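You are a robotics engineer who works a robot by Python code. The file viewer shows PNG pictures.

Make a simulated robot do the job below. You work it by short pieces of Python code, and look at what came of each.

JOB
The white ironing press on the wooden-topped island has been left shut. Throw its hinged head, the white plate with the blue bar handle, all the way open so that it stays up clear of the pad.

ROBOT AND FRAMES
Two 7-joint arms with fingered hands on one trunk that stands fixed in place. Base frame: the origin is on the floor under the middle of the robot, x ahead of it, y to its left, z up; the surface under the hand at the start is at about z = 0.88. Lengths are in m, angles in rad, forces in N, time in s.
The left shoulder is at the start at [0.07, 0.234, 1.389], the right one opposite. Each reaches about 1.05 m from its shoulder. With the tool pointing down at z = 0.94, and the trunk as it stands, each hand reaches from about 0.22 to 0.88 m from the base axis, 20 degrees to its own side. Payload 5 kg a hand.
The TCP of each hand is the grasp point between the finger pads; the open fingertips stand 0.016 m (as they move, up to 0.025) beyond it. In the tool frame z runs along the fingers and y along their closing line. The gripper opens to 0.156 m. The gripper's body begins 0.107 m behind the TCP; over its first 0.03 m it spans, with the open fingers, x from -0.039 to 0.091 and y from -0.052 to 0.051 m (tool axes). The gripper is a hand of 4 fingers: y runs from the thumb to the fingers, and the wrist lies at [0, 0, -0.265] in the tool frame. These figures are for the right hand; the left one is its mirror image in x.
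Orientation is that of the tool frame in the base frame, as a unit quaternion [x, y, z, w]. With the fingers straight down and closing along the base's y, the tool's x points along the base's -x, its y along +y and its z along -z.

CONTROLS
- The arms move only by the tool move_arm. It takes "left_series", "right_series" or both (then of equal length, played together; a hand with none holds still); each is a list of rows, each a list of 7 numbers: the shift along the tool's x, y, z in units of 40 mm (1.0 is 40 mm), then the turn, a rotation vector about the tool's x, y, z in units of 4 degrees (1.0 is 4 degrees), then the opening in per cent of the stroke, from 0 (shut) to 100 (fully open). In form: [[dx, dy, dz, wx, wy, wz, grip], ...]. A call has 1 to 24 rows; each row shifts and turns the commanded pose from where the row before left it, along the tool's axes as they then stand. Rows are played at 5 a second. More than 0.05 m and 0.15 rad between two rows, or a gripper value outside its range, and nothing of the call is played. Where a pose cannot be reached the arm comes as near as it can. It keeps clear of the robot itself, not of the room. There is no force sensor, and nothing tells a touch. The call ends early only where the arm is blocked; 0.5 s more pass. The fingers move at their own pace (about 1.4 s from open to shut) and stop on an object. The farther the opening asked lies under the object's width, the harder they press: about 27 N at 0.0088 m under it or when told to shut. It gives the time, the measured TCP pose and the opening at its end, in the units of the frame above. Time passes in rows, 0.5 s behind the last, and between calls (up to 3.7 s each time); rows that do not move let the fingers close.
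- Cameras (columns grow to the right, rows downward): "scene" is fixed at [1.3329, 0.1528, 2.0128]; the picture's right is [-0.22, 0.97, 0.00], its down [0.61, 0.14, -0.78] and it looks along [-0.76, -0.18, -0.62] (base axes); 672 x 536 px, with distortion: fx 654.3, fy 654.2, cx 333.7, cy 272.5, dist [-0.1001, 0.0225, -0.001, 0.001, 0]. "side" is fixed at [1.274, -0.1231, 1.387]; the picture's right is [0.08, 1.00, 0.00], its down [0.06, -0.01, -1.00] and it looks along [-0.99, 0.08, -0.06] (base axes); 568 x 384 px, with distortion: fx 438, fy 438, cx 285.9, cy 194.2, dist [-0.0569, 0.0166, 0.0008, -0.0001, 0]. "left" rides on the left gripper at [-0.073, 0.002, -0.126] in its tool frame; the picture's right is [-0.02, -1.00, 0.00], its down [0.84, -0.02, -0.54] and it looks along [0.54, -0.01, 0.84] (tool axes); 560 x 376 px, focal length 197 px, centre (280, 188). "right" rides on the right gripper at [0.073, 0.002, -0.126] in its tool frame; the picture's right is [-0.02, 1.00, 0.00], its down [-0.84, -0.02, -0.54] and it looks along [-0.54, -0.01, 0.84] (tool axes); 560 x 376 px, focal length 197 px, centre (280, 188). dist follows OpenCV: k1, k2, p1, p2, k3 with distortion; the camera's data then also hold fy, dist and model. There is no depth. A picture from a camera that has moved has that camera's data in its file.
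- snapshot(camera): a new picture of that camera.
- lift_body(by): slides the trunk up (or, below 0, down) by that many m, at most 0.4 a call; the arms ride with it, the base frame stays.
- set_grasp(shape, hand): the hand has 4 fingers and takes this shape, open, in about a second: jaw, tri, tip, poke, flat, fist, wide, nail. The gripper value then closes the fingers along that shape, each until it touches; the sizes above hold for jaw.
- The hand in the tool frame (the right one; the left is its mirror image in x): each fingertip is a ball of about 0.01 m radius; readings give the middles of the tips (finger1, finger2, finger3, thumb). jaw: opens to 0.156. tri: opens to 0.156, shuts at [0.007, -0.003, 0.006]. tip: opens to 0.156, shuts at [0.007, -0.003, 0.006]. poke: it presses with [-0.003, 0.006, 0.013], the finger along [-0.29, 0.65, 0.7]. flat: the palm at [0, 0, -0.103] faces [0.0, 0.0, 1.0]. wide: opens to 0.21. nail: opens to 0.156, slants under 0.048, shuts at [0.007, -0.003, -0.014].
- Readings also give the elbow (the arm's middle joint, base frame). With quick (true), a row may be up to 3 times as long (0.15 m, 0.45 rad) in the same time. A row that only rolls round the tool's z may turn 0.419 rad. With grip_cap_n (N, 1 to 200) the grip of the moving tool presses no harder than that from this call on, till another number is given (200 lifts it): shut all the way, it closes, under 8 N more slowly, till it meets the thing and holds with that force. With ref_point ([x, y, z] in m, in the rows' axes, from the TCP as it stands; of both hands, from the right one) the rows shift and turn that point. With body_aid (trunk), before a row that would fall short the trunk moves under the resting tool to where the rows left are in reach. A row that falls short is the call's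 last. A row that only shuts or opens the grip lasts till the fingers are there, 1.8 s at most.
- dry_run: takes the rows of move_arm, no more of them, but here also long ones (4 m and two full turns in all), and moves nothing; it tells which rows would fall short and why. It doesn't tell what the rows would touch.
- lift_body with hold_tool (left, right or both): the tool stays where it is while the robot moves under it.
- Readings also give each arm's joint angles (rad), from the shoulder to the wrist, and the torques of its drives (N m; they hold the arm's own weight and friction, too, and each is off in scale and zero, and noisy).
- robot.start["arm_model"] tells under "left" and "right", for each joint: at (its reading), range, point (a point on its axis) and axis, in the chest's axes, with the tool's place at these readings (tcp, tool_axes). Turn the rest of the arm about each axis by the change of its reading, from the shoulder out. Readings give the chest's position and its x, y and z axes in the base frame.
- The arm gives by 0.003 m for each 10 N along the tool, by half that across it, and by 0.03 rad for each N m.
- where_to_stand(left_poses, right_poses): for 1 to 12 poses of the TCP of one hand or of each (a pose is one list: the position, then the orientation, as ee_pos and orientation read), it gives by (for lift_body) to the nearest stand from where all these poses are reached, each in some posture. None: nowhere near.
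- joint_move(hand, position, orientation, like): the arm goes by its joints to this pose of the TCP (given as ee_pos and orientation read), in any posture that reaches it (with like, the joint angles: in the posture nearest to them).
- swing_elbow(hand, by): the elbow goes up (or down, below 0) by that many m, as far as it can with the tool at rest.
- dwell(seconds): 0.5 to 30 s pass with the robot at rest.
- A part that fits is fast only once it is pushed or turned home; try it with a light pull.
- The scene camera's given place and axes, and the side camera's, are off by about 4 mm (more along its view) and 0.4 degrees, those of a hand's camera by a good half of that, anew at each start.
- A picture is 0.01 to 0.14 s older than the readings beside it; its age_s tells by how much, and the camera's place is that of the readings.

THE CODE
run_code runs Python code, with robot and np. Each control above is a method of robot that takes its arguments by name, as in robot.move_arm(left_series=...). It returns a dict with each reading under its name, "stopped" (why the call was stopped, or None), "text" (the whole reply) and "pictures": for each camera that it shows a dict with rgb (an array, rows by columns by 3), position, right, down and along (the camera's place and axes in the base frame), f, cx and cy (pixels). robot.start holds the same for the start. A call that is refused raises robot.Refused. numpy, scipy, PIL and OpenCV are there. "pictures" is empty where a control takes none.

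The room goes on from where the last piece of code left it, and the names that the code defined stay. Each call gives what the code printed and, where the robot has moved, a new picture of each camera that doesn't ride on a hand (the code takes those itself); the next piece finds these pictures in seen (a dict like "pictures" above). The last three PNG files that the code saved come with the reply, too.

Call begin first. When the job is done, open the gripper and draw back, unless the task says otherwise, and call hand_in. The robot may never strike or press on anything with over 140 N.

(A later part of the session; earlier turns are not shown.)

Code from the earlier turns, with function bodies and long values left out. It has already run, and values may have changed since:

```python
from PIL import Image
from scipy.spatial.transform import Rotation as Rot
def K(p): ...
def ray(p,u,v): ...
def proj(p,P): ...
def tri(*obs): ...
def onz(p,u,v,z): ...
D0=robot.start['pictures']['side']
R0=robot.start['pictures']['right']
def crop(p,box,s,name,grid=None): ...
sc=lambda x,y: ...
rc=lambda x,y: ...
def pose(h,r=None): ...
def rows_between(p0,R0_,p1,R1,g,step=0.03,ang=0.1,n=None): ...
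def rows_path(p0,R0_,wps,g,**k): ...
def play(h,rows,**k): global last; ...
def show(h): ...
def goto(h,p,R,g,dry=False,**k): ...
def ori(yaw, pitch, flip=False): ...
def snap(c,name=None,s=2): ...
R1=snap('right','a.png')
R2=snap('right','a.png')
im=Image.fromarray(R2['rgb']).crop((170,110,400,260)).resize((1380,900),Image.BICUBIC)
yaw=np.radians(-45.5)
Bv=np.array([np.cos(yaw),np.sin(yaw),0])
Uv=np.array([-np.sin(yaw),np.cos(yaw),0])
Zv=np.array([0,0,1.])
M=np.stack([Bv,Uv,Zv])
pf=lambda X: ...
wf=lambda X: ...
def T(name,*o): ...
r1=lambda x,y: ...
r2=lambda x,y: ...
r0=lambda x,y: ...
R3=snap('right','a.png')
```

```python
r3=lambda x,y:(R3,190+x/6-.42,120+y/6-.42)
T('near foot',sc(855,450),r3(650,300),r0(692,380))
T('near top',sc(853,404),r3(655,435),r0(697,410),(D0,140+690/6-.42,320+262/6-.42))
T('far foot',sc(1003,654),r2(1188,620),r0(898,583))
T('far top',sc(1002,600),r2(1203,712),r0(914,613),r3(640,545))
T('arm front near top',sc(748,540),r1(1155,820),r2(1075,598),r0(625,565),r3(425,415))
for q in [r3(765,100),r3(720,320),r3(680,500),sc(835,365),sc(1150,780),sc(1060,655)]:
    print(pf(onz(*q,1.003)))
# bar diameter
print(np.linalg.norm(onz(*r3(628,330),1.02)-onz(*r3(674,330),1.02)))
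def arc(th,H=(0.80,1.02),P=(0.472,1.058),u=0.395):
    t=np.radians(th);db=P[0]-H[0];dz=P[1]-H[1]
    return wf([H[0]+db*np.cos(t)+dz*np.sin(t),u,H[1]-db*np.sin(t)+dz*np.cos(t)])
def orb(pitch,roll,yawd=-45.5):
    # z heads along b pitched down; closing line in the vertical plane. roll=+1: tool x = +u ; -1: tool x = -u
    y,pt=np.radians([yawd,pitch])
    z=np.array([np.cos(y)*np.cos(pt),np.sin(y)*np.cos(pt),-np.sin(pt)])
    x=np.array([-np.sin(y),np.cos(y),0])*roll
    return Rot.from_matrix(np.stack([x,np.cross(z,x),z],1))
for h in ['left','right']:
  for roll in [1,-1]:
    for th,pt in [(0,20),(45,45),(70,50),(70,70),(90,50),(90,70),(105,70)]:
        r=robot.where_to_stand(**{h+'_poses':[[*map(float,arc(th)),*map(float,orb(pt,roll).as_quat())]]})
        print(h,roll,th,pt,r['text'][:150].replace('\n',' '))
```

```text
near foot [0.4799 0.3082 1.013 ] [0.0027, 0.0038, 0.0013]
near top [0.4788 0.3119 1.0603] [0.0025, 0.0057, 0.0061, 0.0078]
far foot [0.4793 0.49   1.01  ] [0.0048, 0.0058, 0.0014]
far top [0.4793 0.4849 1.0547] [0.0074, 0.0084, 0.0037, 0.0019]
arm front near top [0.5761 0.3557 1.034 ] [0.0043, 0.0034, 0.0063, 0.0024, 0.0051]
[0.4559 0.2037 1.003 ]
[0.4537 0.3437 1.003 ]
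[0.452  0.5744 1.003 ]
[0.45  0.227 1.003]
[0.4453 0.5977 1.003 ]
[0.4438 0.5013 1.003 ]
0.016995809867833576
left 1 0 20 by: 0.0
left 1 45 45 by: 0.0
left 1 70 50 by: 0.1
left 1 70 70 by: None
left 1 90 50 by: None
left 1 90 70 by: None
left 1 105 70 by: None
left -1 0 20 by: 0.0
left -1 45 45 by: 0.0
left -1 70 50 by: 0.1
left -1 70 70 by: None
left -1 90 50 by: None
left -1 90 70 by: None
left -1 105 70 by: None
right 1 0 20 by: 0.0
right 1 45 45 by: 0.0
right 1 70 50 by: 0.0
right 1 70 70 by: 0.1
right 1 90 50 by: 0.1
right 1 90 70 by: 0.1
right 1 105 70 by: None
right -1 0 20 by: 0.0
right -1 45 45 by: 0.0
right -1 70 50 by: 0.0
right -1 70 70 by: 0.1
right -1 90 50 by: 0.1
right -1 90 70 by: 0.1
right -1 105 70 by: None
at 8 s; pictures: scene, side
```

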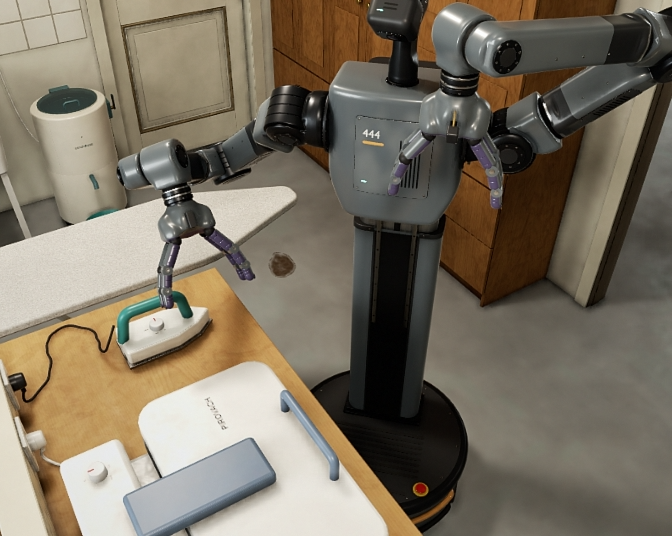

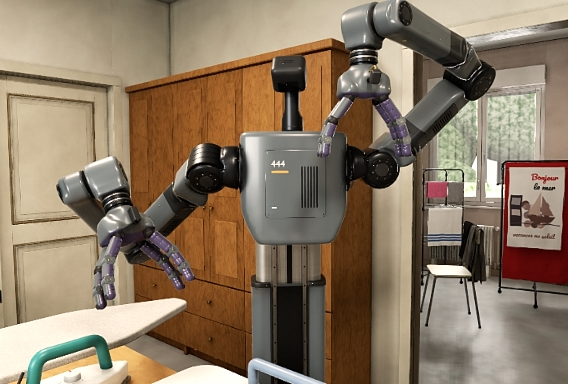

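```python
RL=Rot.from_euler('z',105,degrees=True)*Rot.from_quat([0,1,0,0])
goto('left',[0.50,0.50,1.30],RL,100,dry=True,step=0.04,ang=0.12)
goto('left',[0.50,0.50,1.30],RL,100,step=0.04,ang=0.12)
last=robot.lift_body(by=0.15)
print(last['text'])
L1=snap('left','a.png')
```

```text
every row is in reach
left fingertips at the last pose, as now bent (base frame): [[0.408, 0.499, 1.294], [0.419, 0.456, 1.294], [0.589, 0.502, 1.294], [0.578, 0.544, 1.294]]
err [-0.0011  0.0014 -0.0004] [-0.1818  0.1395 -0.0463]
clock: 13.9
left_ee_pos: [0.4997, 0.502, 1.4504]
left_orientation: [0.793, -0.609, 0.0, 0.001]
left_gripper_width: 0.1558
left_shape: jaw
left_fingertips: [[-0.0224, 0.0876, 0.0052], [0.0218, 0.0882, 0.0059], [0.0216, -0.0874, 0.0058], [-0.0216, -0.0877, 0.0063]]
left_joint angles: [0.147, 1.862, 0.03, 1.642, -1.265, 1.728, 0.339]
left_joint torques: [13.17, 20.35, 15.13, -4.14, 1.21, 0.04, -0.1]
left_elbow: [0.0884, 0.5677, 1.6385]
right_ee_pos: [0.3998, -0.3277, 1.2974]
right_orientation: [-0.356, 0.885, 0.112, 0.277]
right_gripper_width: 0.1559
right_shape: jaw
right_fingertips: [[0.0224, 0.0874, 0.006], [-0.0223, 0.0867, 0.0053], [-0.0219, -0.0872, 0.0063], [0.0228, -0.0869, 0.0062]]
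right_joint angles: [-0.653, 0.634, 0.916, 2.386, -1.677, 1.595, 0.904]
right_joint torques: [4.48, 11.3, 6.13, 7.62, 1.53, -0.58, 0.07]
right_elbow: [-0.077, -0.4616, 1.3121]
trunk travel left (down, up): [-0.921, 0.019]
chest position: [0.0012, 0.0013, 1.5357]
chest axes: [[1.0, 0.0, -0.0001], [0.0, 1.0, -0.0003], [0.0001, 0.0003, 1.0]]
at 14 s; pictures: scene, side, a.png
```

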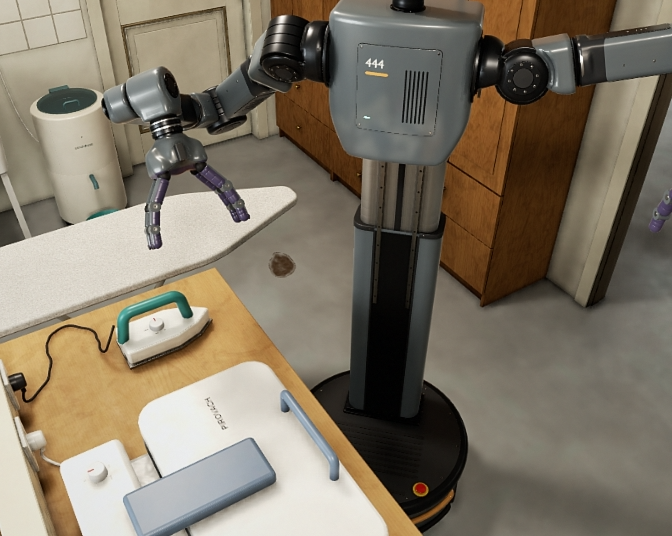

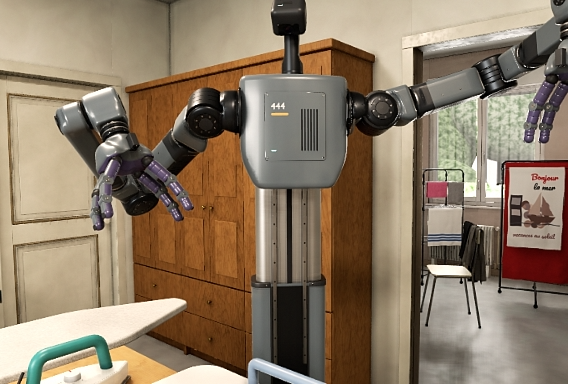

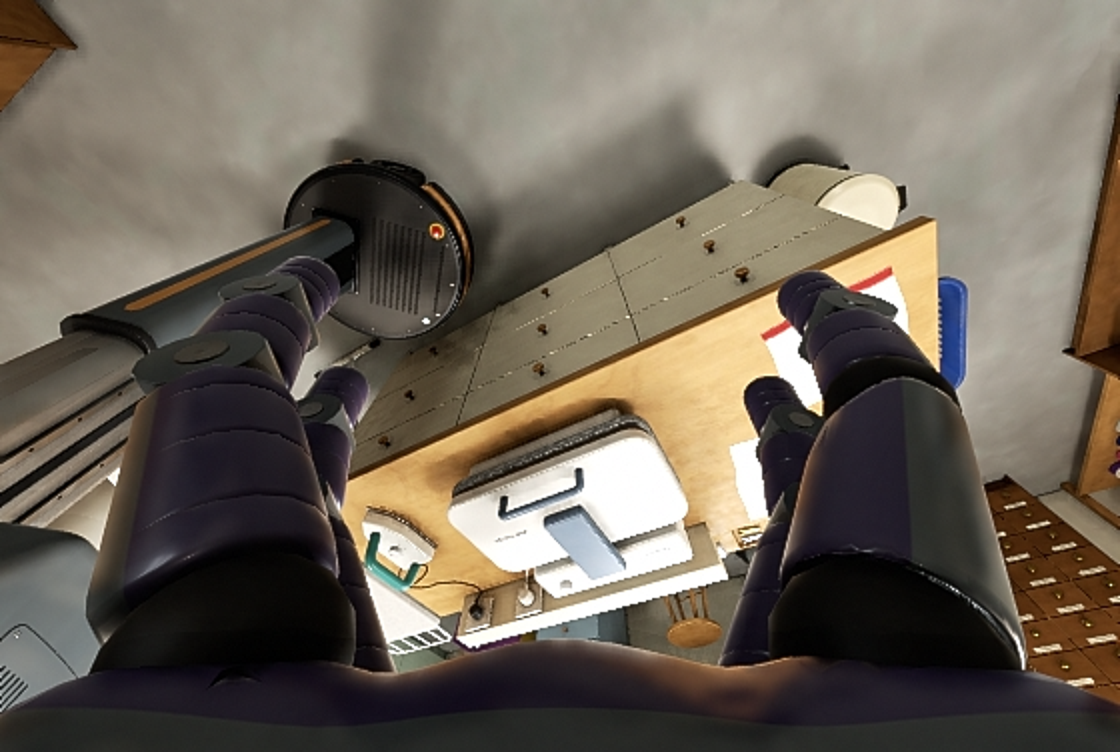

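```python
H=(0.80,1.02);P=(0.479,1.056);U0=0.395
def gp(th,pt,depth=0.012,roll=-1,H_=None,u=None):
    R=orb(pt,roll);return arc(th,H_ or H,P,u or U0)+R.apply([0,0,depth]),R
for roll in [-1,1]:
    wps=[(wf([0.42,0.39,1.25]),orb(50,roll)),gp(0,20,-0.07,roll),gp(0,20,0.012,roll)]
    for th in range(10,111,10): wps.append(gp(th,min(20+th*0.75,80),0.012,roll))
    rows=rows_path(*pose('right'),wps,40,n=1)
    try: print(roll,robot.dry_run(right_series=rows)['text'])
    except Exception as e: print(e)
```

```text
-1 right hand would fall short: row 13, 14 (row 13: joint 4 at its end (1 is at the shoulder); short by 0.048 m and 0.0 rad; no clear posture reaches the last pose from here; it does with the tool turned by [-0.017, -0.524, 0.07] rad about the base axes; with body_aid the robot looks for a place from which the rows are in reach)
right fingertips at the last pose, as now bent (base frame): [[0.87, -0.353, 1.278], [0.901, -0.323, 1.278], [1.022, -0.445, 1.308], [0.99, -0.476, 1.308]]
1 right hand would fall short: row 1, 2, 3, 4, 5, 6, 7, 8, 9, 10, 11, 12, 13, 14 (row 1: joint 1, 4 at its end (1 is at the shoulder); short by 0.297 m and 2.478 rad; no clear posture reaches the last pose from here; it does with the tool turned by [0.0, -0.524, 0.07] rad about the base axes; with body_aid the robot looks for a place from which the rows are in reach)
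right fingertips at the last pose, as now bent (base frame): [[1.022, -0.445, 1.308], [0.99, -0.476, 1.308], [0.87, -0.353, 1.278], [0.901, -0.323, 1.278]]
at 14 s; pictures: scene, side
```

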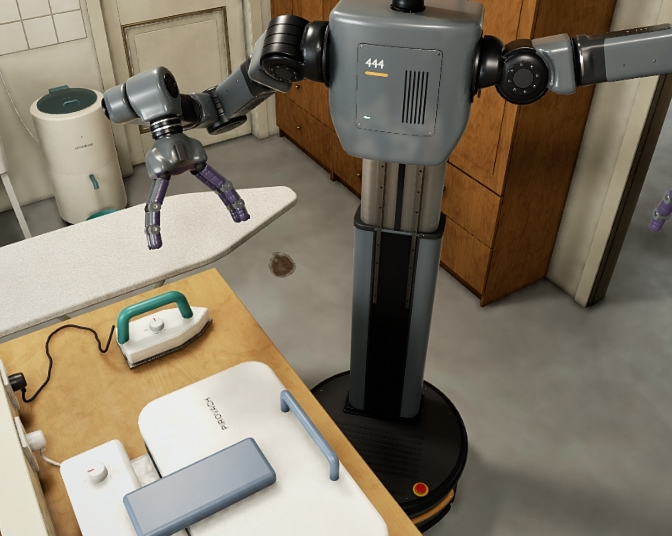

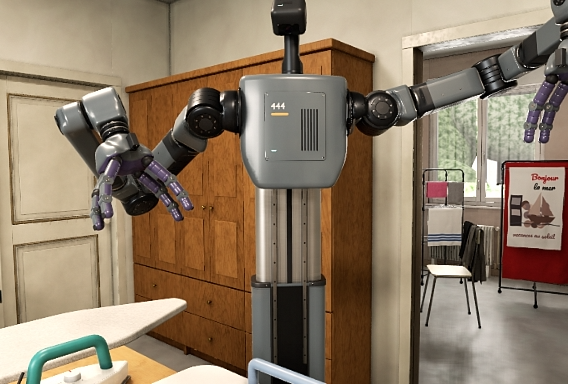

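```python
U0=0.378
goto('right',wf([0.40,U0,1.22]),orb(45,-1),40)
goto('right',*gp(0,20,-0.08),36)
show('right');print(last['right_fingertips'])
R4=snap('right','a.png');L2=snap('left');crop(L2,(170,150,390,310),5,'b.png')
print(proj(R4,[wf([0.479,u,1.056]) for u in (0.32,0.4,0.48)])*2)
```

```text
err [-0.0386 -0.0802  0.0218] [14.0739  2.1     3.2752]
err [-0.0408 -0.0767  0.1588] [30.8749 19.9336  5.1653]
right ee_pos [0.5119, -0.0998, 1.2422]
right orientation [-0.361, 0.883, -0.24, 0.182]
right gripper_width 0.0539
right joint angles [-1.154, 2.567, 1.082, 2.143, -1.953, 1.471, 2.382]
right joint torques [27.25, -0.44, 8.27, -2.09, 0.2, 0.41, 0.0]
right elbow [0.3608, -0.4003, 1.6476]
[[0.0223, 0.0341, 0.0052], [-0.0211, 0.0335, 0.0054], [-0.022, -0.0335, 0.0052], [0.0219, -0.0343, 0.005]]
[[643.9506 224.3864]
 [637.6005 315.4135]
 [632.9283 382.3868]]
at 18 s; pictures: scene, side, a.png, b.png
```

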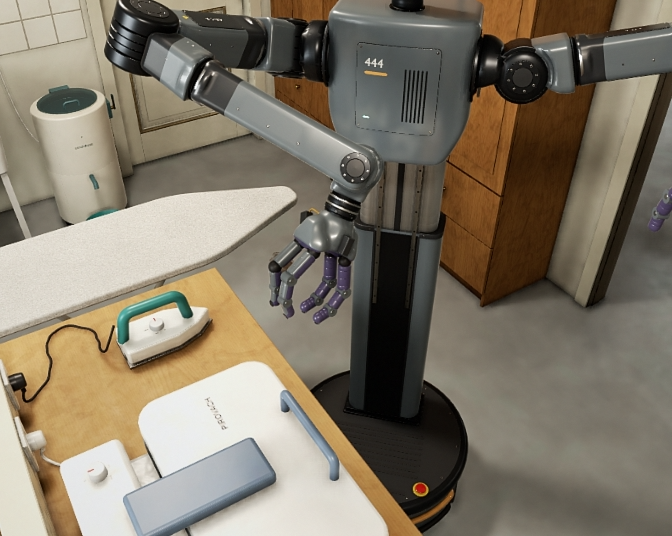

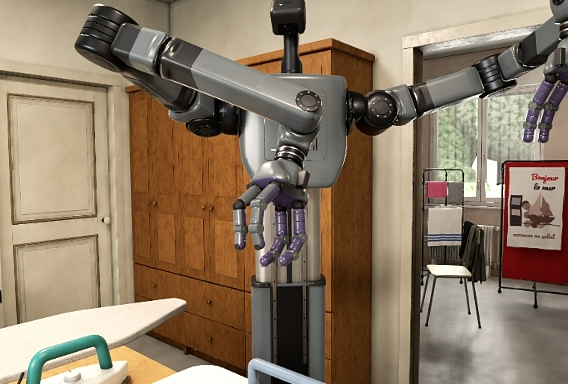

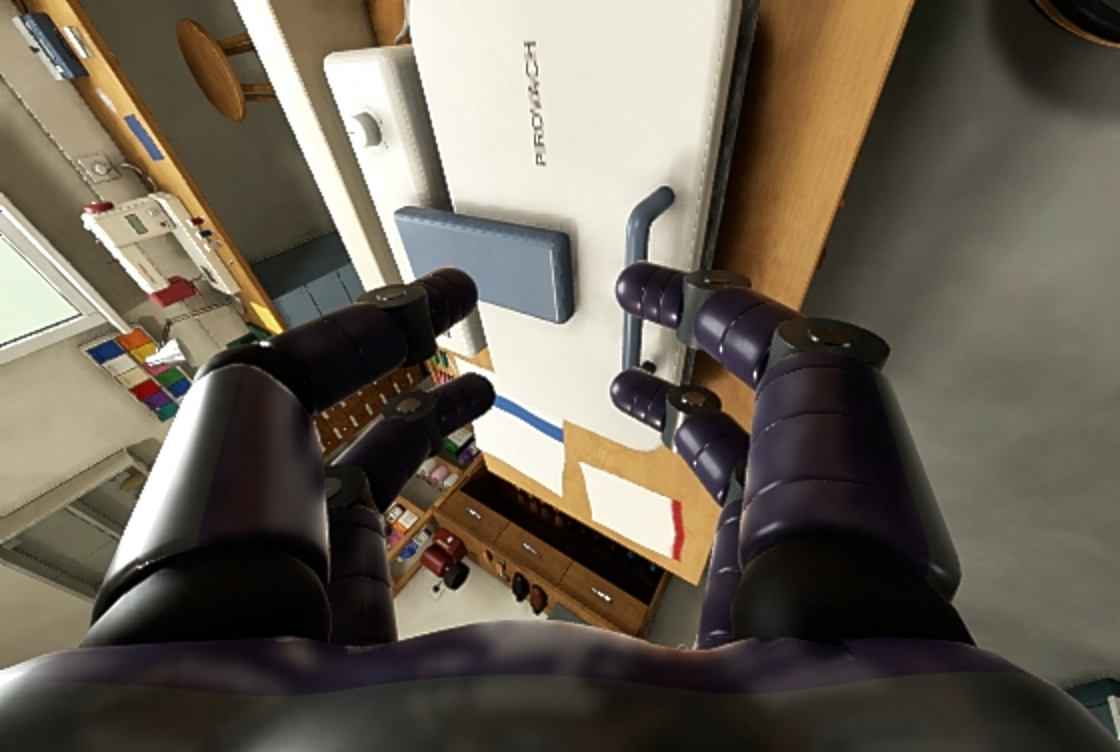

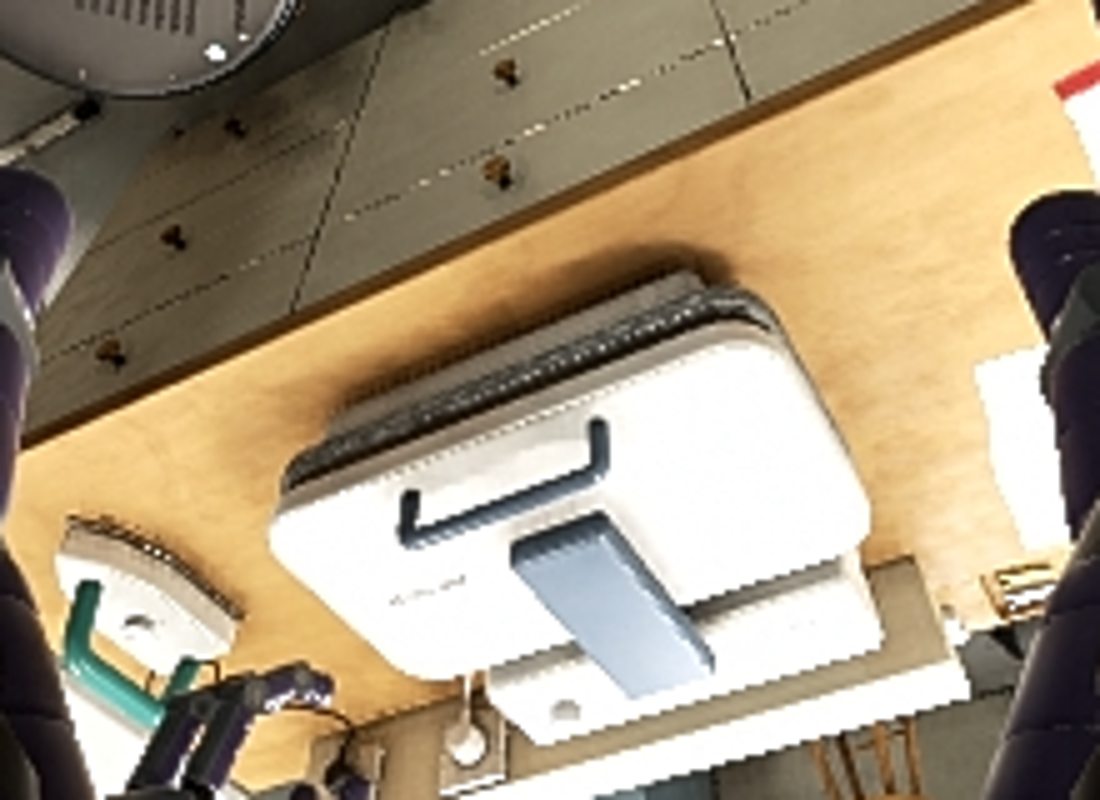

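```python
print(last['text'][:600])
AM=robot.start['arm_model']
def fk(h,q,chest=None,full=False):
    m=AM[h];chest=np.array(last['chest position']) if chest is None else np.array(chest)
    R=np.eye(3);t=np.zeros(3);pts=[];ax=[]
    for i in range(7):
        a=np.array(m['axis'][i]);a/=np.linalg.norm(a);p=np.array(m['point'][i])
        pts.append(R@p+t+chest);ax.append(R@a)
        Ri=Rot.from_rotvec(a*(q[i]-m['at'][i])).as_matrix()
        t=R@(p-Ri@p)+t;R=R@Ri
    tcp=R@np.array(m['tcp'])+t+chest
    Rt=Rot.from_matrix(R@np.array(m['tool_axes']).T)
    return (tcp,Rt,np.array(pts),np.array(ax)) if full else (tcp,Rt)
a,b=fk('right',last['right_joint angles']);print(a,b.as_quat())
from scipy.optimize import least_squares
def ik(h,p,R,q0,chest=None,w=0.01):
    lo,hi=np.array(AM[h]['range']).T
    def f(q):
        a,b=fk(h,q,chest);return np.r_[(a-p)*3,(b*R.inv()).as_rotvec(),w*(q-q0)]
    s=least_squares(f,np.clip(q0,lo+1e-3,hi-1e-3),bounds=(lo,hi))
    return s.x,np.linalg.norm(s.fun[:6]),np.min(np.minimum(s.x-lo,hi-s.x))
rng=np.random.default_rng(0)
lo,hi=np.array(AM['right']['range']).T
for pt in (25,45):
  print('pitch',pt)
  for i in range(14):
    q,e,mg=ik('right',*gp(0,pt,-0.04),rng.uniform(lo,hi),w=0.001)
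    if e<0.003: print(q.round(2),round(mg,2),fk('right',q,full=True)[2][3])
# finger shape in the tool frame
tp,tR=pose('right')
def fin(u,v,x):
    o,r=ray(R4,u/2-.25,v/2-.25);o=tR.inv().apply(o-tp);r=tR.inv().apply(r);return o+r*(x-o[0])/r[0]
for n,u,v,x in [('tip',645,288,.022),('dip',718,277,.033),('pip',832,335,.034),('tipT',450,293,.022),('dipT',392,293,.033),('tip2',632,390,-.022),('dip2',692,397,-.011)]:
    print(n,fin(u,v,x))
```

```text
clock: 18.1
left_ee_pos: [0.4993, 0.4993, 1.4502]
left_orientation: [0.793, -0.609, -0.001, 0.002]
left_gripper_width: 0.1558
left_shape: jaw
left_fingertips: [[-0.0224, 0.0876, 0.0052], [0.0218, 0.0882, 0.0059], [0.0216, -0.0874, 0.0058], [-0.0216, -0.0877, 0.0063]]
left_joint angles: [0.147, 1.862, 0.03, 1.642, -1.267, 1.726, 0.339]
left_joint torques: [14.01, 20.21, 14.73, -3.85, 1.06, -0.05, -0.01]
left_elbow: [0.0859, 0.5699, 1.6376]
right_ee_pos: [0.5119, -0.0998, 1.2422]
right_orientation: [-0.361, 0.883, -0.24, 0.182]
right_gripper_width: 0.0539
right_shape: jaw
right_fingertips: [[0.0
[ 0.5122 -0.0991  1.2413] [-0.3611  0.8829 -0.2398  0.1804]
pitch 25
[ 0.64  0.23 -1.3   1.62  2.72  2.    1.76] 0.0 [ 0.2864 -0.2854  1.2611]
[ 1.15  0.16 -1.83  1.5  -2.86  2.    2.22] 0.0 [ 0.3876 -0.2583  1.3826]
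[-0.18 -0.4  -0.49  1.38 -1.6  -1.28 -1.53] 0.0 [ 0.0411 -0.0829  1.2181]
[-0.15 -0.34 -0.55  1.38 -1.53 -1.34 -1.53] 0.06 [ 0.0501 -0.0995  1.21  ]
[ 0.37  0.14 -1.25  1.44 -0.67 -1.87 -1.27] 0.14 [ 0.2069 -0.2524  1.2106]
[ 1.36  0.03 -2.09  1.45 -2.52  1.89  2.42] 0.12 [ 0.4116 -0.2157  1.4471]
pitch 45
[ 0.2   0.04 -0.91  1.62 -0.61 -1.77 -1.57] 0.23 [ 0.1601 -0.2217  1.1944]
[ 1.94 -0.23 -2.57  1.55 -1.65  1.15  2.53] 0.0 [ 0.3955 -0.1371  1.6327]
[-0.12 -0.37 -0.4   1.88  2.06  1.45  0.98] 0.03 [ 0.0604 -0.0946  1.2116]
[ 0.96  0.37 -1.42  1.68 -2.86  1.89  1.95] 0.0 [ 0.3505 -0.3317  1.3441]
tip [0.022  0.0311 0.0077]
dip [ 0.033   0.0472 -0.0142]
pip [ 0.034   0.057  -0.0533]
tipT [ 0.022  -0.0375  0.0075]
dipT [ 0.033  -0.0451 -0.0206]
tip2 [-0.022   0.0299  0.0084]
dip2 [-0.011   0.047  -0.0123]
at 18 s; pictures: none, as the robot has not moved
```

```python
def ikm(p,R,q0,chest=None,wq=0.02):
    mid=(lo+hi)/2
    def f(q):
        a,b=fk('right',q,chest)
        m=np.minimum(q-lo,hi-q)
        return np.r_[(a-p)*30,10*(b*R.inv()).as_rotvec(),wq*(q-q0),0.3*np.maximum(0,0.6-m)]
    s=least_squares(f,np.clip(q0,lo+1e-3,hi-1e-3),bounds=(lo,hi))
    return s.x,np.linalg.norm(s.fun[:6])/10,np.min(np.minimum(s.x-lo,hi-s.x))
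def pit(th): return 45+th*0.68
for roll in (-1,1):
    sols=[]
    for i in range(16):
        q,e,mg=ikm(*gp(0,45,-0.05,roll),rng.uniform(lo,hi),wq=0.0001)
        if e<0.003 and not any(np.abs(q-s).max()<0.2 for s in sols): sols.append(q)
    for q in sols:
        print('roll',roll,q.round(2),fk('right',q,full=True)[2][3])
        out=[]
        for th in range(0,81,10):
            q,e,mg=ikm(*gp(th,pit(th),0.012,roll),q);out.append((th,round(e,3),round(float(mg),2)))
        print('   ',[(a,float(b),c) for a,b,c in out],q.round(2))
```

```text
roll -1 [ 1.57  0.17 -2.09  1.59 -2.18  1.59  2.37] [ 0.4215 -0.2667  1.5199]
    [(0, 0.0, 0.48), (10, 0.0, 0.52), (20, 0.0, 0.57), (30, 0.0, 0.6), (40, 0.0, 0.6), (50, 0.0, 0.6), (60, 0.0, 0.57), (70, 0.0, 0.48), (80, 0.012, 0.1)] [ 1.67  0.26 -2.05  0.13 -1.01  1.73  0.66]
roll -1 [ 0.06 -0.1  -0.57  1.86  2.32  1.7   1.14] [ 0.1184 -0.1829  1.1897]
    [(0, 0.0, 0.34), (10, 0.0, 0.26), (20, 0.001, 0.18), (30, 0.001, 0.1), (40, 0.001, 0.01), (50, 0.039, 0.0), (60, 0.052, 0.0), (70, 0.001, 0.0), (80, 0.0, 0.33)] [ 1.78 -0.07  2.05  0.54  1.13  1.67  0.38]
roll -1 [ 1.5   0.25 -2.18  1.87  0.86 -1.67 -0.51] [ 0.4155 -0.2938  1.4913]
    [(0, 0.0, 0.35), (10, 0.0, 0.43), (20, 0.0, 0.5), (30, 0.0, 0.56), (40, 0.0, 0.6), (50, 0.0, 0.6), (60, 0.0, 0.6), (70, 0.0, 0.53), (80, 0.001, 0.36)] [ 1.77  0.3  -1.99  0.54  2.11 -1.65 -2.14]
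roll 1 [ 1.38  0.3  -2.08  1.86  0.75 -1.75  2.56] [ 0.4055 -0.3107  1.4553]
    [(0, 0.0, 0.33), (10, 0.0, 0.42), (20, 0.0, 0.5), (30, 0.0, 0.56), (40, 0.0, 0.6), (50, 0.0, 0.6), (60, 0.0, 0.6), (70, 0.0, 0.53), (80, 0.001, 0.36)] [ 1.77  0.3  -1.99  0.54  2.11 -1.65  1.  ]
roll 1 [ 0.12 -0.05 -0.83  1.62 -0.74 -1.73  1.49] [ 0.1354 -0.1922  1.1912]
    [(0, 0.0, 0.36), (10, 0.0, 0.25), (20, 0.001, 0.11), (30, 0.001, 0.0), (40, 0.001, 0.0), (50, 0.026, 0.0), (60, 0.034, 0.0), (70, 0.001, 0.0), (80, 0.001, 0.35)] [ 1.77  0.3  -1.97  0.54  2.09 -1.65  1.  ]
roll 1 [ 1.57  0.17 -2.09  1.6  -2.18  1.59 -0.77] [ 0.4215 -0.2667  1.52  ]
    [(0, 0.0, 0.48), (10, 0.0, 0.52), (20, 0.0, 0.57), (30, 0.0, 0.6), (40, 0.0, 0.6), (50, 0.0, 0.6), (60, 0.0, 0.57), (70, 0.0, 0.48), (80, 0.012, 0.1)] [ 1.67  0.26 -2.05  0.13 -1.01  1.73 -2.48]
roll 1 [ 0.06 -0.1  -0.57  1.86  2.32  1.7  -2.  ] [ 0.1183 -0.183   1.1897]
    [(0, 0.0, 0.34), (10, 0.0, 0.26), (20, 0.001, 0.18), (30, 0.001, 0.1), (40, 0.001, 0.0), (50, 0.039, 0.0), (60, 0.052, 0.0), (70, 0.002, 0.0), (80, 0.002, 0.09)] [ 1.48  0.    0.89  0.46  2.3   1.92 -2.69]
at 18 s; pictures: none, as the robot has not moved
```

```python
p,R=pose('right')
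goto('right',p+np.array([0,-0.04,0.09]),R,36)
pt_=wf([0.46,0.36,1.30]);Rt_=orb(60,-1)
q,e,mg=ikm(pt_,Rt_,np.array([1.57,0.17,-2.09,1.59,-2.18,1.59,2.37]));print(q,e,mg)
try:
    last=robot.joint_move(hand='right',position=[float(x) for x in pt_],orientation=[float(x) for x in Rt_.as_quat()],like=[float(x) for x in q])
    print(last['stopped']);show('right')
except robot.Refused as ex: print('refused',ex)
```

```text
err [ 0.0014  0.0026 -0.0017] [0. 0. 0.]
[ 2.0584  0.4537 -2.0349  1.8109 -1.6608  1.4982  2.0802] 7.347288290952266e-05 0.5088846160844003
None
right ee_pos [0.5796, -0.0754, 1.2982]
right orientation [-0.365, 0.895, -0.239, 0.099]
right gripper_width 0.0567
right joint angles [2.033, 0.468, -2.007, 1.81, -1.681, 1.518, 2.077]
right joint torques [30.04, 1.45, 9.6, -4.19, 0.42, 0.26, -0.05]
right elbow [0.3678, -0.3648, 1.6673]
at 29 s; pictures: scene, side
```

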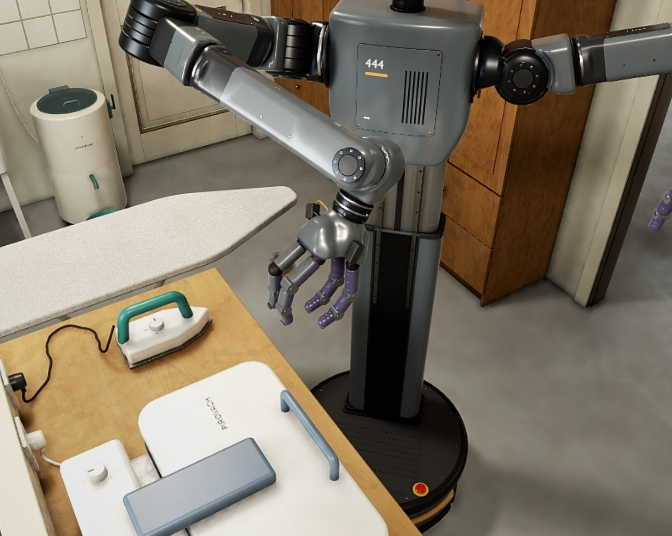

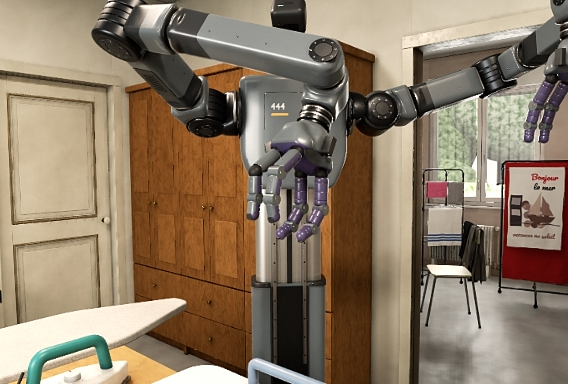

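```python
wps=[gp(0,45,-0.05),gp(0,45,0.012)]+[gp(th,pit(th),0.012) for th in range(5,81,5)]
rows=rows_between(*pose('right'),*wps[0],25,n=5)+rows_path(*wps[0],wps[1:],25,n=1)
t=robot.dry_run(right_series=rows)['text'];print(t)
if 'row 1' not in t[:60] or True:
    goto('right',*gp(0,45,-0.05),22,step=0.025)
    show('right');print(last['right_fingertips'])
    R5=snap('right','a.png');L2=snap('left');crop(L2,(170,150,390,310),5,'b.png')
    print(proj(R5,[wf([0.479,u,1.056]) for u in (0.32,0.36,0.4,0.48)])*2)
```

```text
right hand would fall short: row 22 (row 22: the arm is stretched; short by 0.005 m and 0.017 rad; another posture of the arm reaches the last pose; with body_aid the robot looks for a place from which the rows are in reach)
right fingertips at the last pose, as now bent (base frame): [[0.772, -0.278, 1.333], [0.803, -0.247, 1.333], [0.856, -0.3, 1.32], [0.824, -0.331, 1.321]]
err [-0.0005 -0.0001  0.0015] [-0.1209  0.3382  0.0039]
right ee_pos [0.5801, -0.0516, 1.0929]
right orientation [-0.351, 0.855, -0.354, 0.142]
right gripper_width 0.0339
right joint angles [1.716, 0.072, -2.238, 1.588, -2.009, 1.477, 2.438]
right joint torques [32.25, 1.95, 8.13, -1.2, 0.13, 0.64, -0.06]
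right elbow [0.4202, -0.2335, 1.5635]
[[0.0223, 0.0256, 0.006], [-0.0226, 0.0256, 0.006], [-0.0218, -0.0262, 0.006], [0.0216, -0.0255, 0.0055]]
[[556.2381 167.4085]
 [558.6021 267.1897]
 [560.4542 345.3658]
 [563.1694 459.9752]]
at 31 s; pictures: scene, side, a.png, b.png
```

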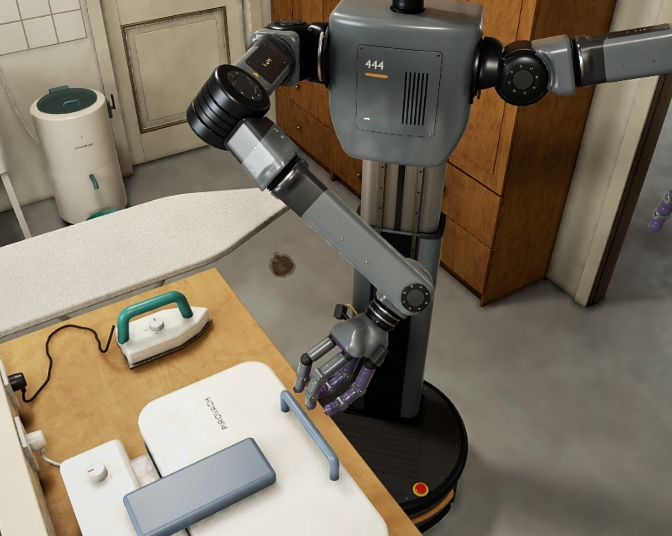

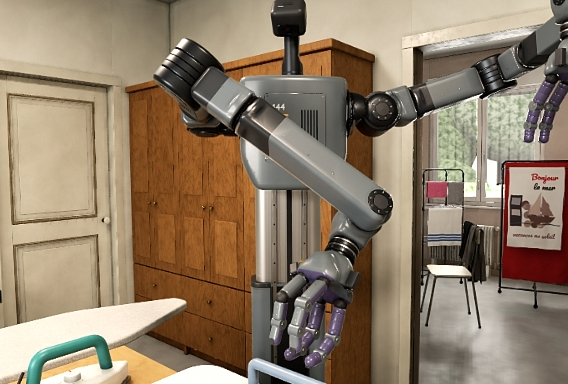

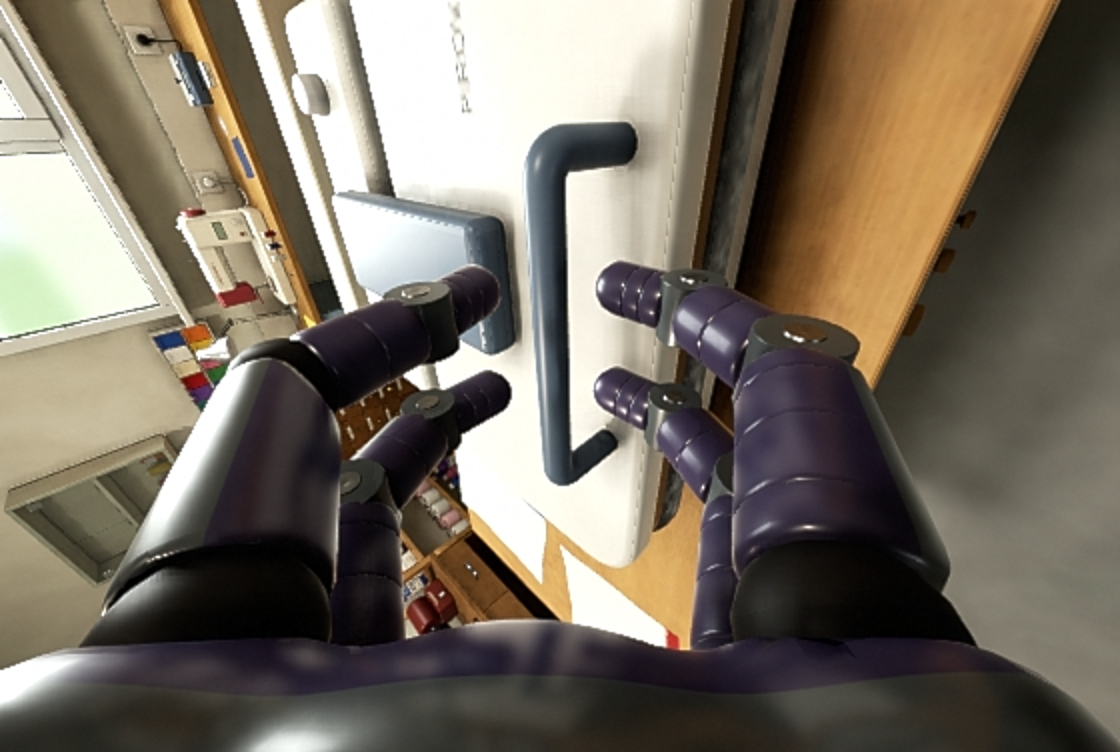

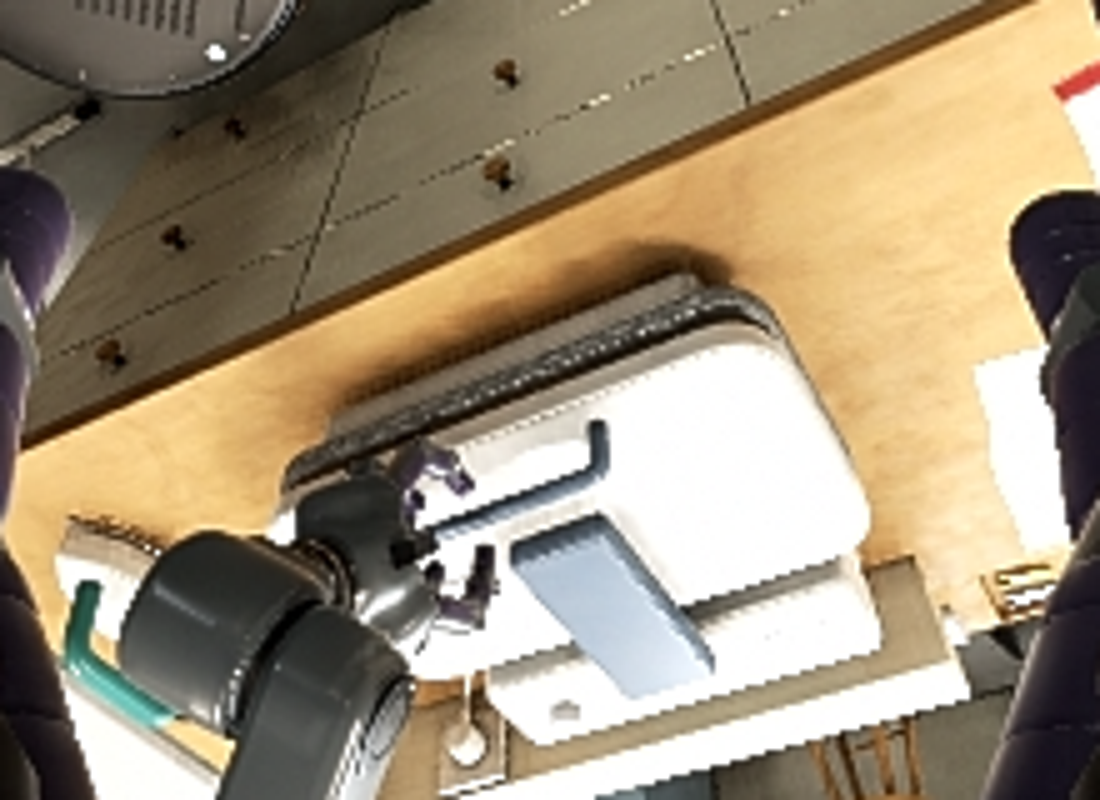

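```python
h2=lambda p:(lambda x,y:(p,x/2-.25,y/2-.25))
r4,r5=h2(R4),h2(R5)
T('near foot',r3(650,300),r4(665,196),r5(622,143))
T('near corner',r3(655,435),r4(639,219),r5(550,151))
T('far corner',r2(1203,712),r3(640,545),r5(560,472))
T('far foot',r2(1188,620),r5(607,440))
def barfit(obs):
    def f(x):
        out=[]
        for p,u,v in obs:
            o,r=ray(p,u,v);o=pf(o);r=pf(r);d=np.array([x[2],1,0.]);n=np.cross(r,d);n/=np.linalg.norm(n)
            out.append(n@(np.array([x[0],0.39,x[1]])-o))
        return out
    s=least_squares(f,[0.48,1.05,0]);return s.x,s.fun
print(barfit([r5(546,200),r5(549,300),r5(555,440),r4(636,240),r4(631,350),r0(760,470),r0(860,565),sc(890,450),sc(970,555),r2(1220,712)]))
print(barfit([r5(546,200),r5(549,300),r5(555,440),r4(636,240),r4(631,350)]))
```

```text
near foot [0.4831 0.3136 1.009 ] [0.0001, 0.0002, 0.0001]
near corner [0.482  0.3149 1.0599] [0.0026, 0.0001, 0.0025]
far corner [0.4829 0.4951 1.0525] [0.0012, 0.0025, 0.0023]
far foot [0.4828 0.4969 1.0072] [0.0008, 0.0008]
(array([ 0.4789,  1.0612, -0.0044]), array([-0.0008, -0.0013, -0.0013, -0.0033, -0.0025,  0.0009,  0.002 ,
        0.0035,  0.0047, -0.0078]))
(array([ 0.4832,  1.0588, -0.0064]), array([ 0.0004, -0.0002, -0.0003, -0.0003,  0.0003]))
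at 31 s; pictures: none, as the robot has not moved
```

```python
P=(0.483,1.058);H=(0.805,1.02)
goto('right',*gp(0,45,-0.025),22,step=0.01)
goto('right',*gp(0,45,0.013),22,step=0.008)
show('right')
R6=snap('right','a.png')
play('right',[[0,0,0,0,0,0,0]]*3)
show('right');print(last['right_fingertips'])
R7=snap('right','b.png')
```

```text
err [-0.0002 -0.0004 -0.0006] [-0.1067 -0.2557 -0.1609]
err [ 0.0001 -0.0004 -0.0004] [-0.1971 -0.1505  0.1731]
right ee_pos [0.6147, -0.0865, 1.0484]
right orientation [-0.351, 0.854, -0.356, 0.146]
right gripper_width 0.0339
right joint angles [1.567, 0.161, -2.213, 1.489, -2.178, 1.436, 2.37]
right joint torques [32.84, 0.55, 7.9, -0.24, 0.05, 0.71, 0.04]
right elbow [0.4186, -0.2645, 1.523]
right ee_pos [0.6149, -0.0861, 1.0484]
right orientation [-0.351, 0.854, -0.355, 0.146]
right gripper_width 0.0001
right joint angles [1.567, 0.159, -2.213, 1.489, -2.18, 1.436, 2.37]
right joint torques [33.09, 0.08, 7.69, -0.52, 0.12, 0.67, 0.01]
right elbow [0.4207, -0.2626, 1.5198]
[[0.0207, 0.0064, 0.005], [-0.0216, 0.0063, 0.0041], [-0.0212, -0.0063, 0.0051], [0.0221, -0.0055, 0.0049]]
at 36 s; pictures: scene, side, a.png, b.png
```

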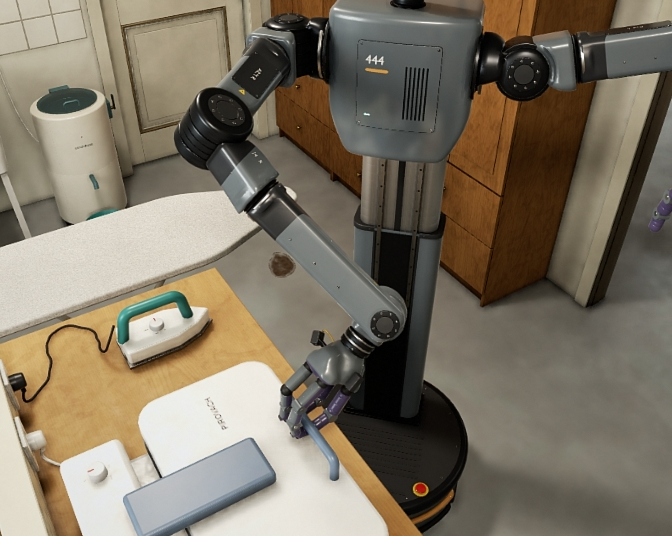

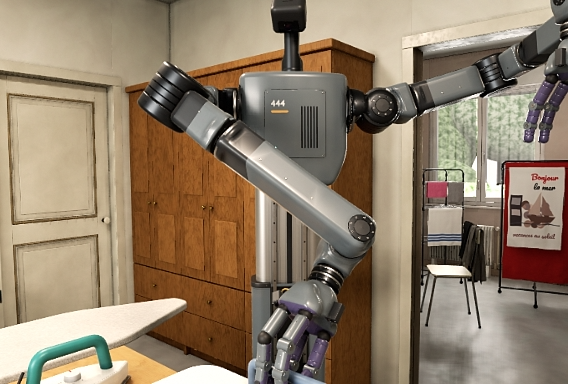

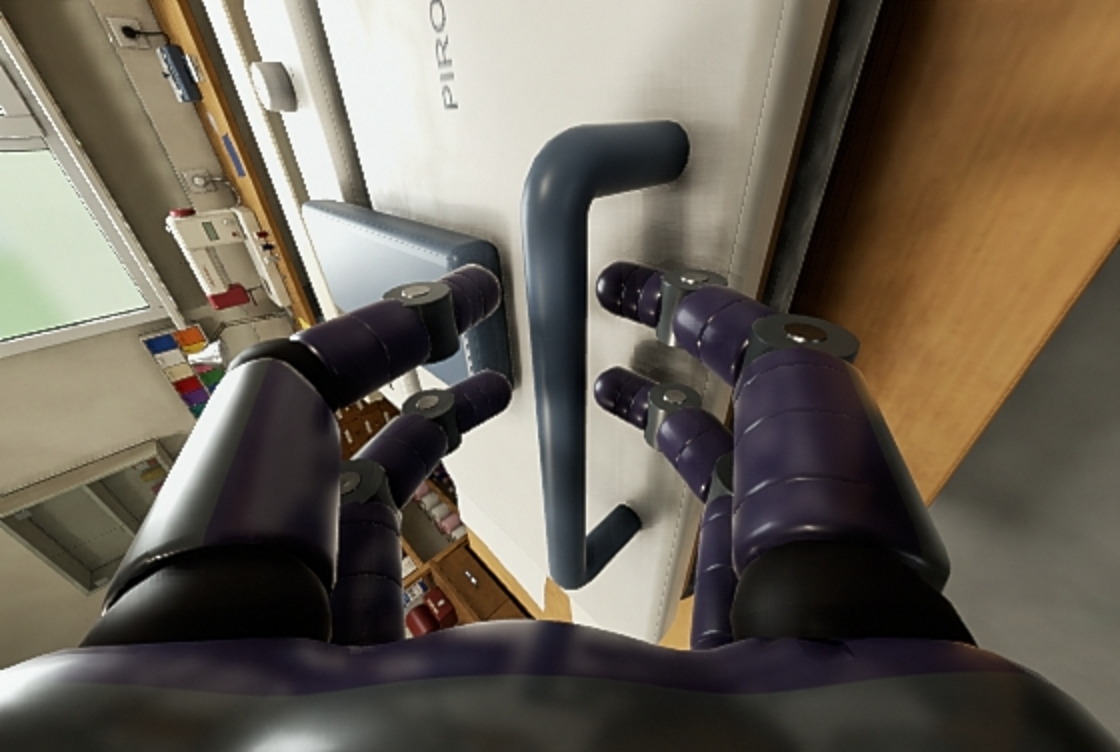

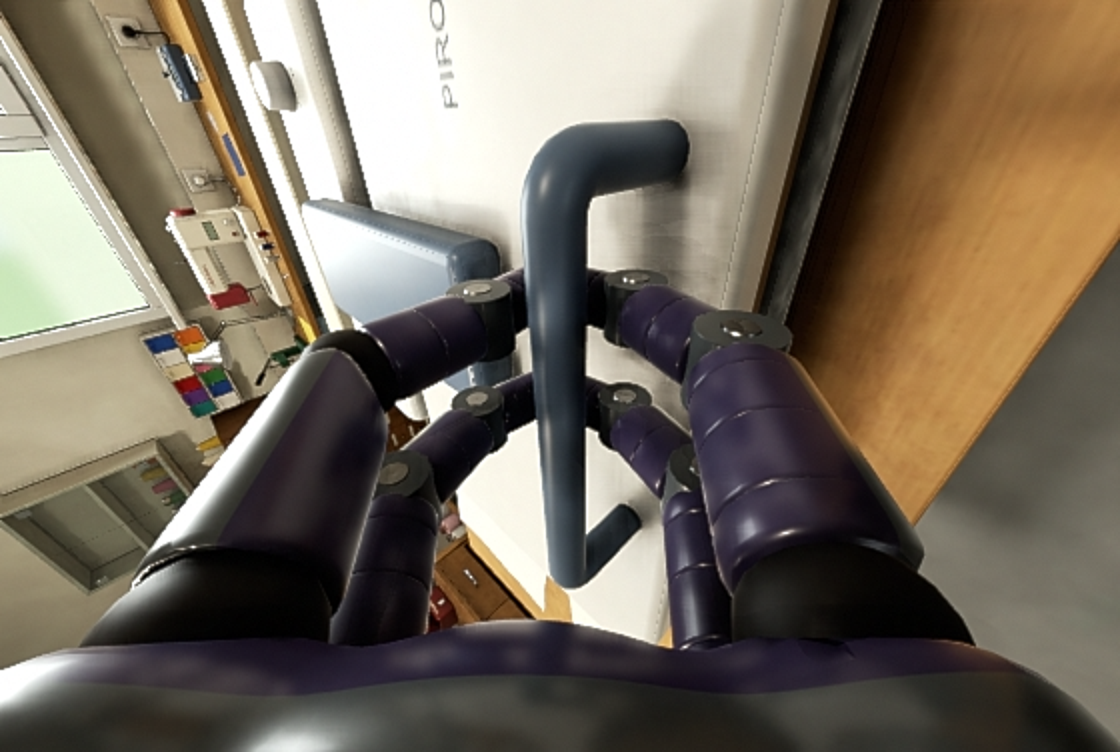

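```python
log=[]
def swing(t0,t1,depth=0.014,dth=2,pitf=None,g=0):
    pitf=pitf or pit
    n=int(np.ceil(abs(t1-t0)/dth))
    wps=[gp(t,pitf(t),depth) for t in np.linspace(t0,t1,n+1)[1:]]
    rows=rows_path(*pose('right'),wps,g,n=1)
    play('right',rows)
    p,R=pose('right')
    print('th',t1,'err(b,u,z)',pf(p-wps[-1][0]),'rot',pf(np.degrees((R*wps[-1][1].inv()).as_rotvec())),'w',last['right_gripper_width'])
    print('  q',last['right_joint angles'],'tau',last['right_joint torques']);print('  tips',last['right_fingertips'])
    log.append((t1,last))
swing(0,8)
R8=snap('right','a.png');L3=snap('left');crop(L3,(170,150,390,310),5,'b.png')
```

```text
th 8 err(b,u,z) [-0.0019 -0.0005 -0.0018] rot [-0.1189  0.3091  0.2575] w 0.0001
  q [1.648, 0.271, -2.154, 1.571, -2.091, 1.403, 2.269] tau [39.72, 2.4, 10.01, -2.72, -0.71, 1.3, -0.04]
  tips [[0.021, 0.0084, 0.006], [-0.0221, 0.0068, 0.0065], [-0.022, -0.0049, 0.0054], [0.0221, -0.0055, 0.0049]]
at 37 s; pictures: scene, side, a.png, b.png
```

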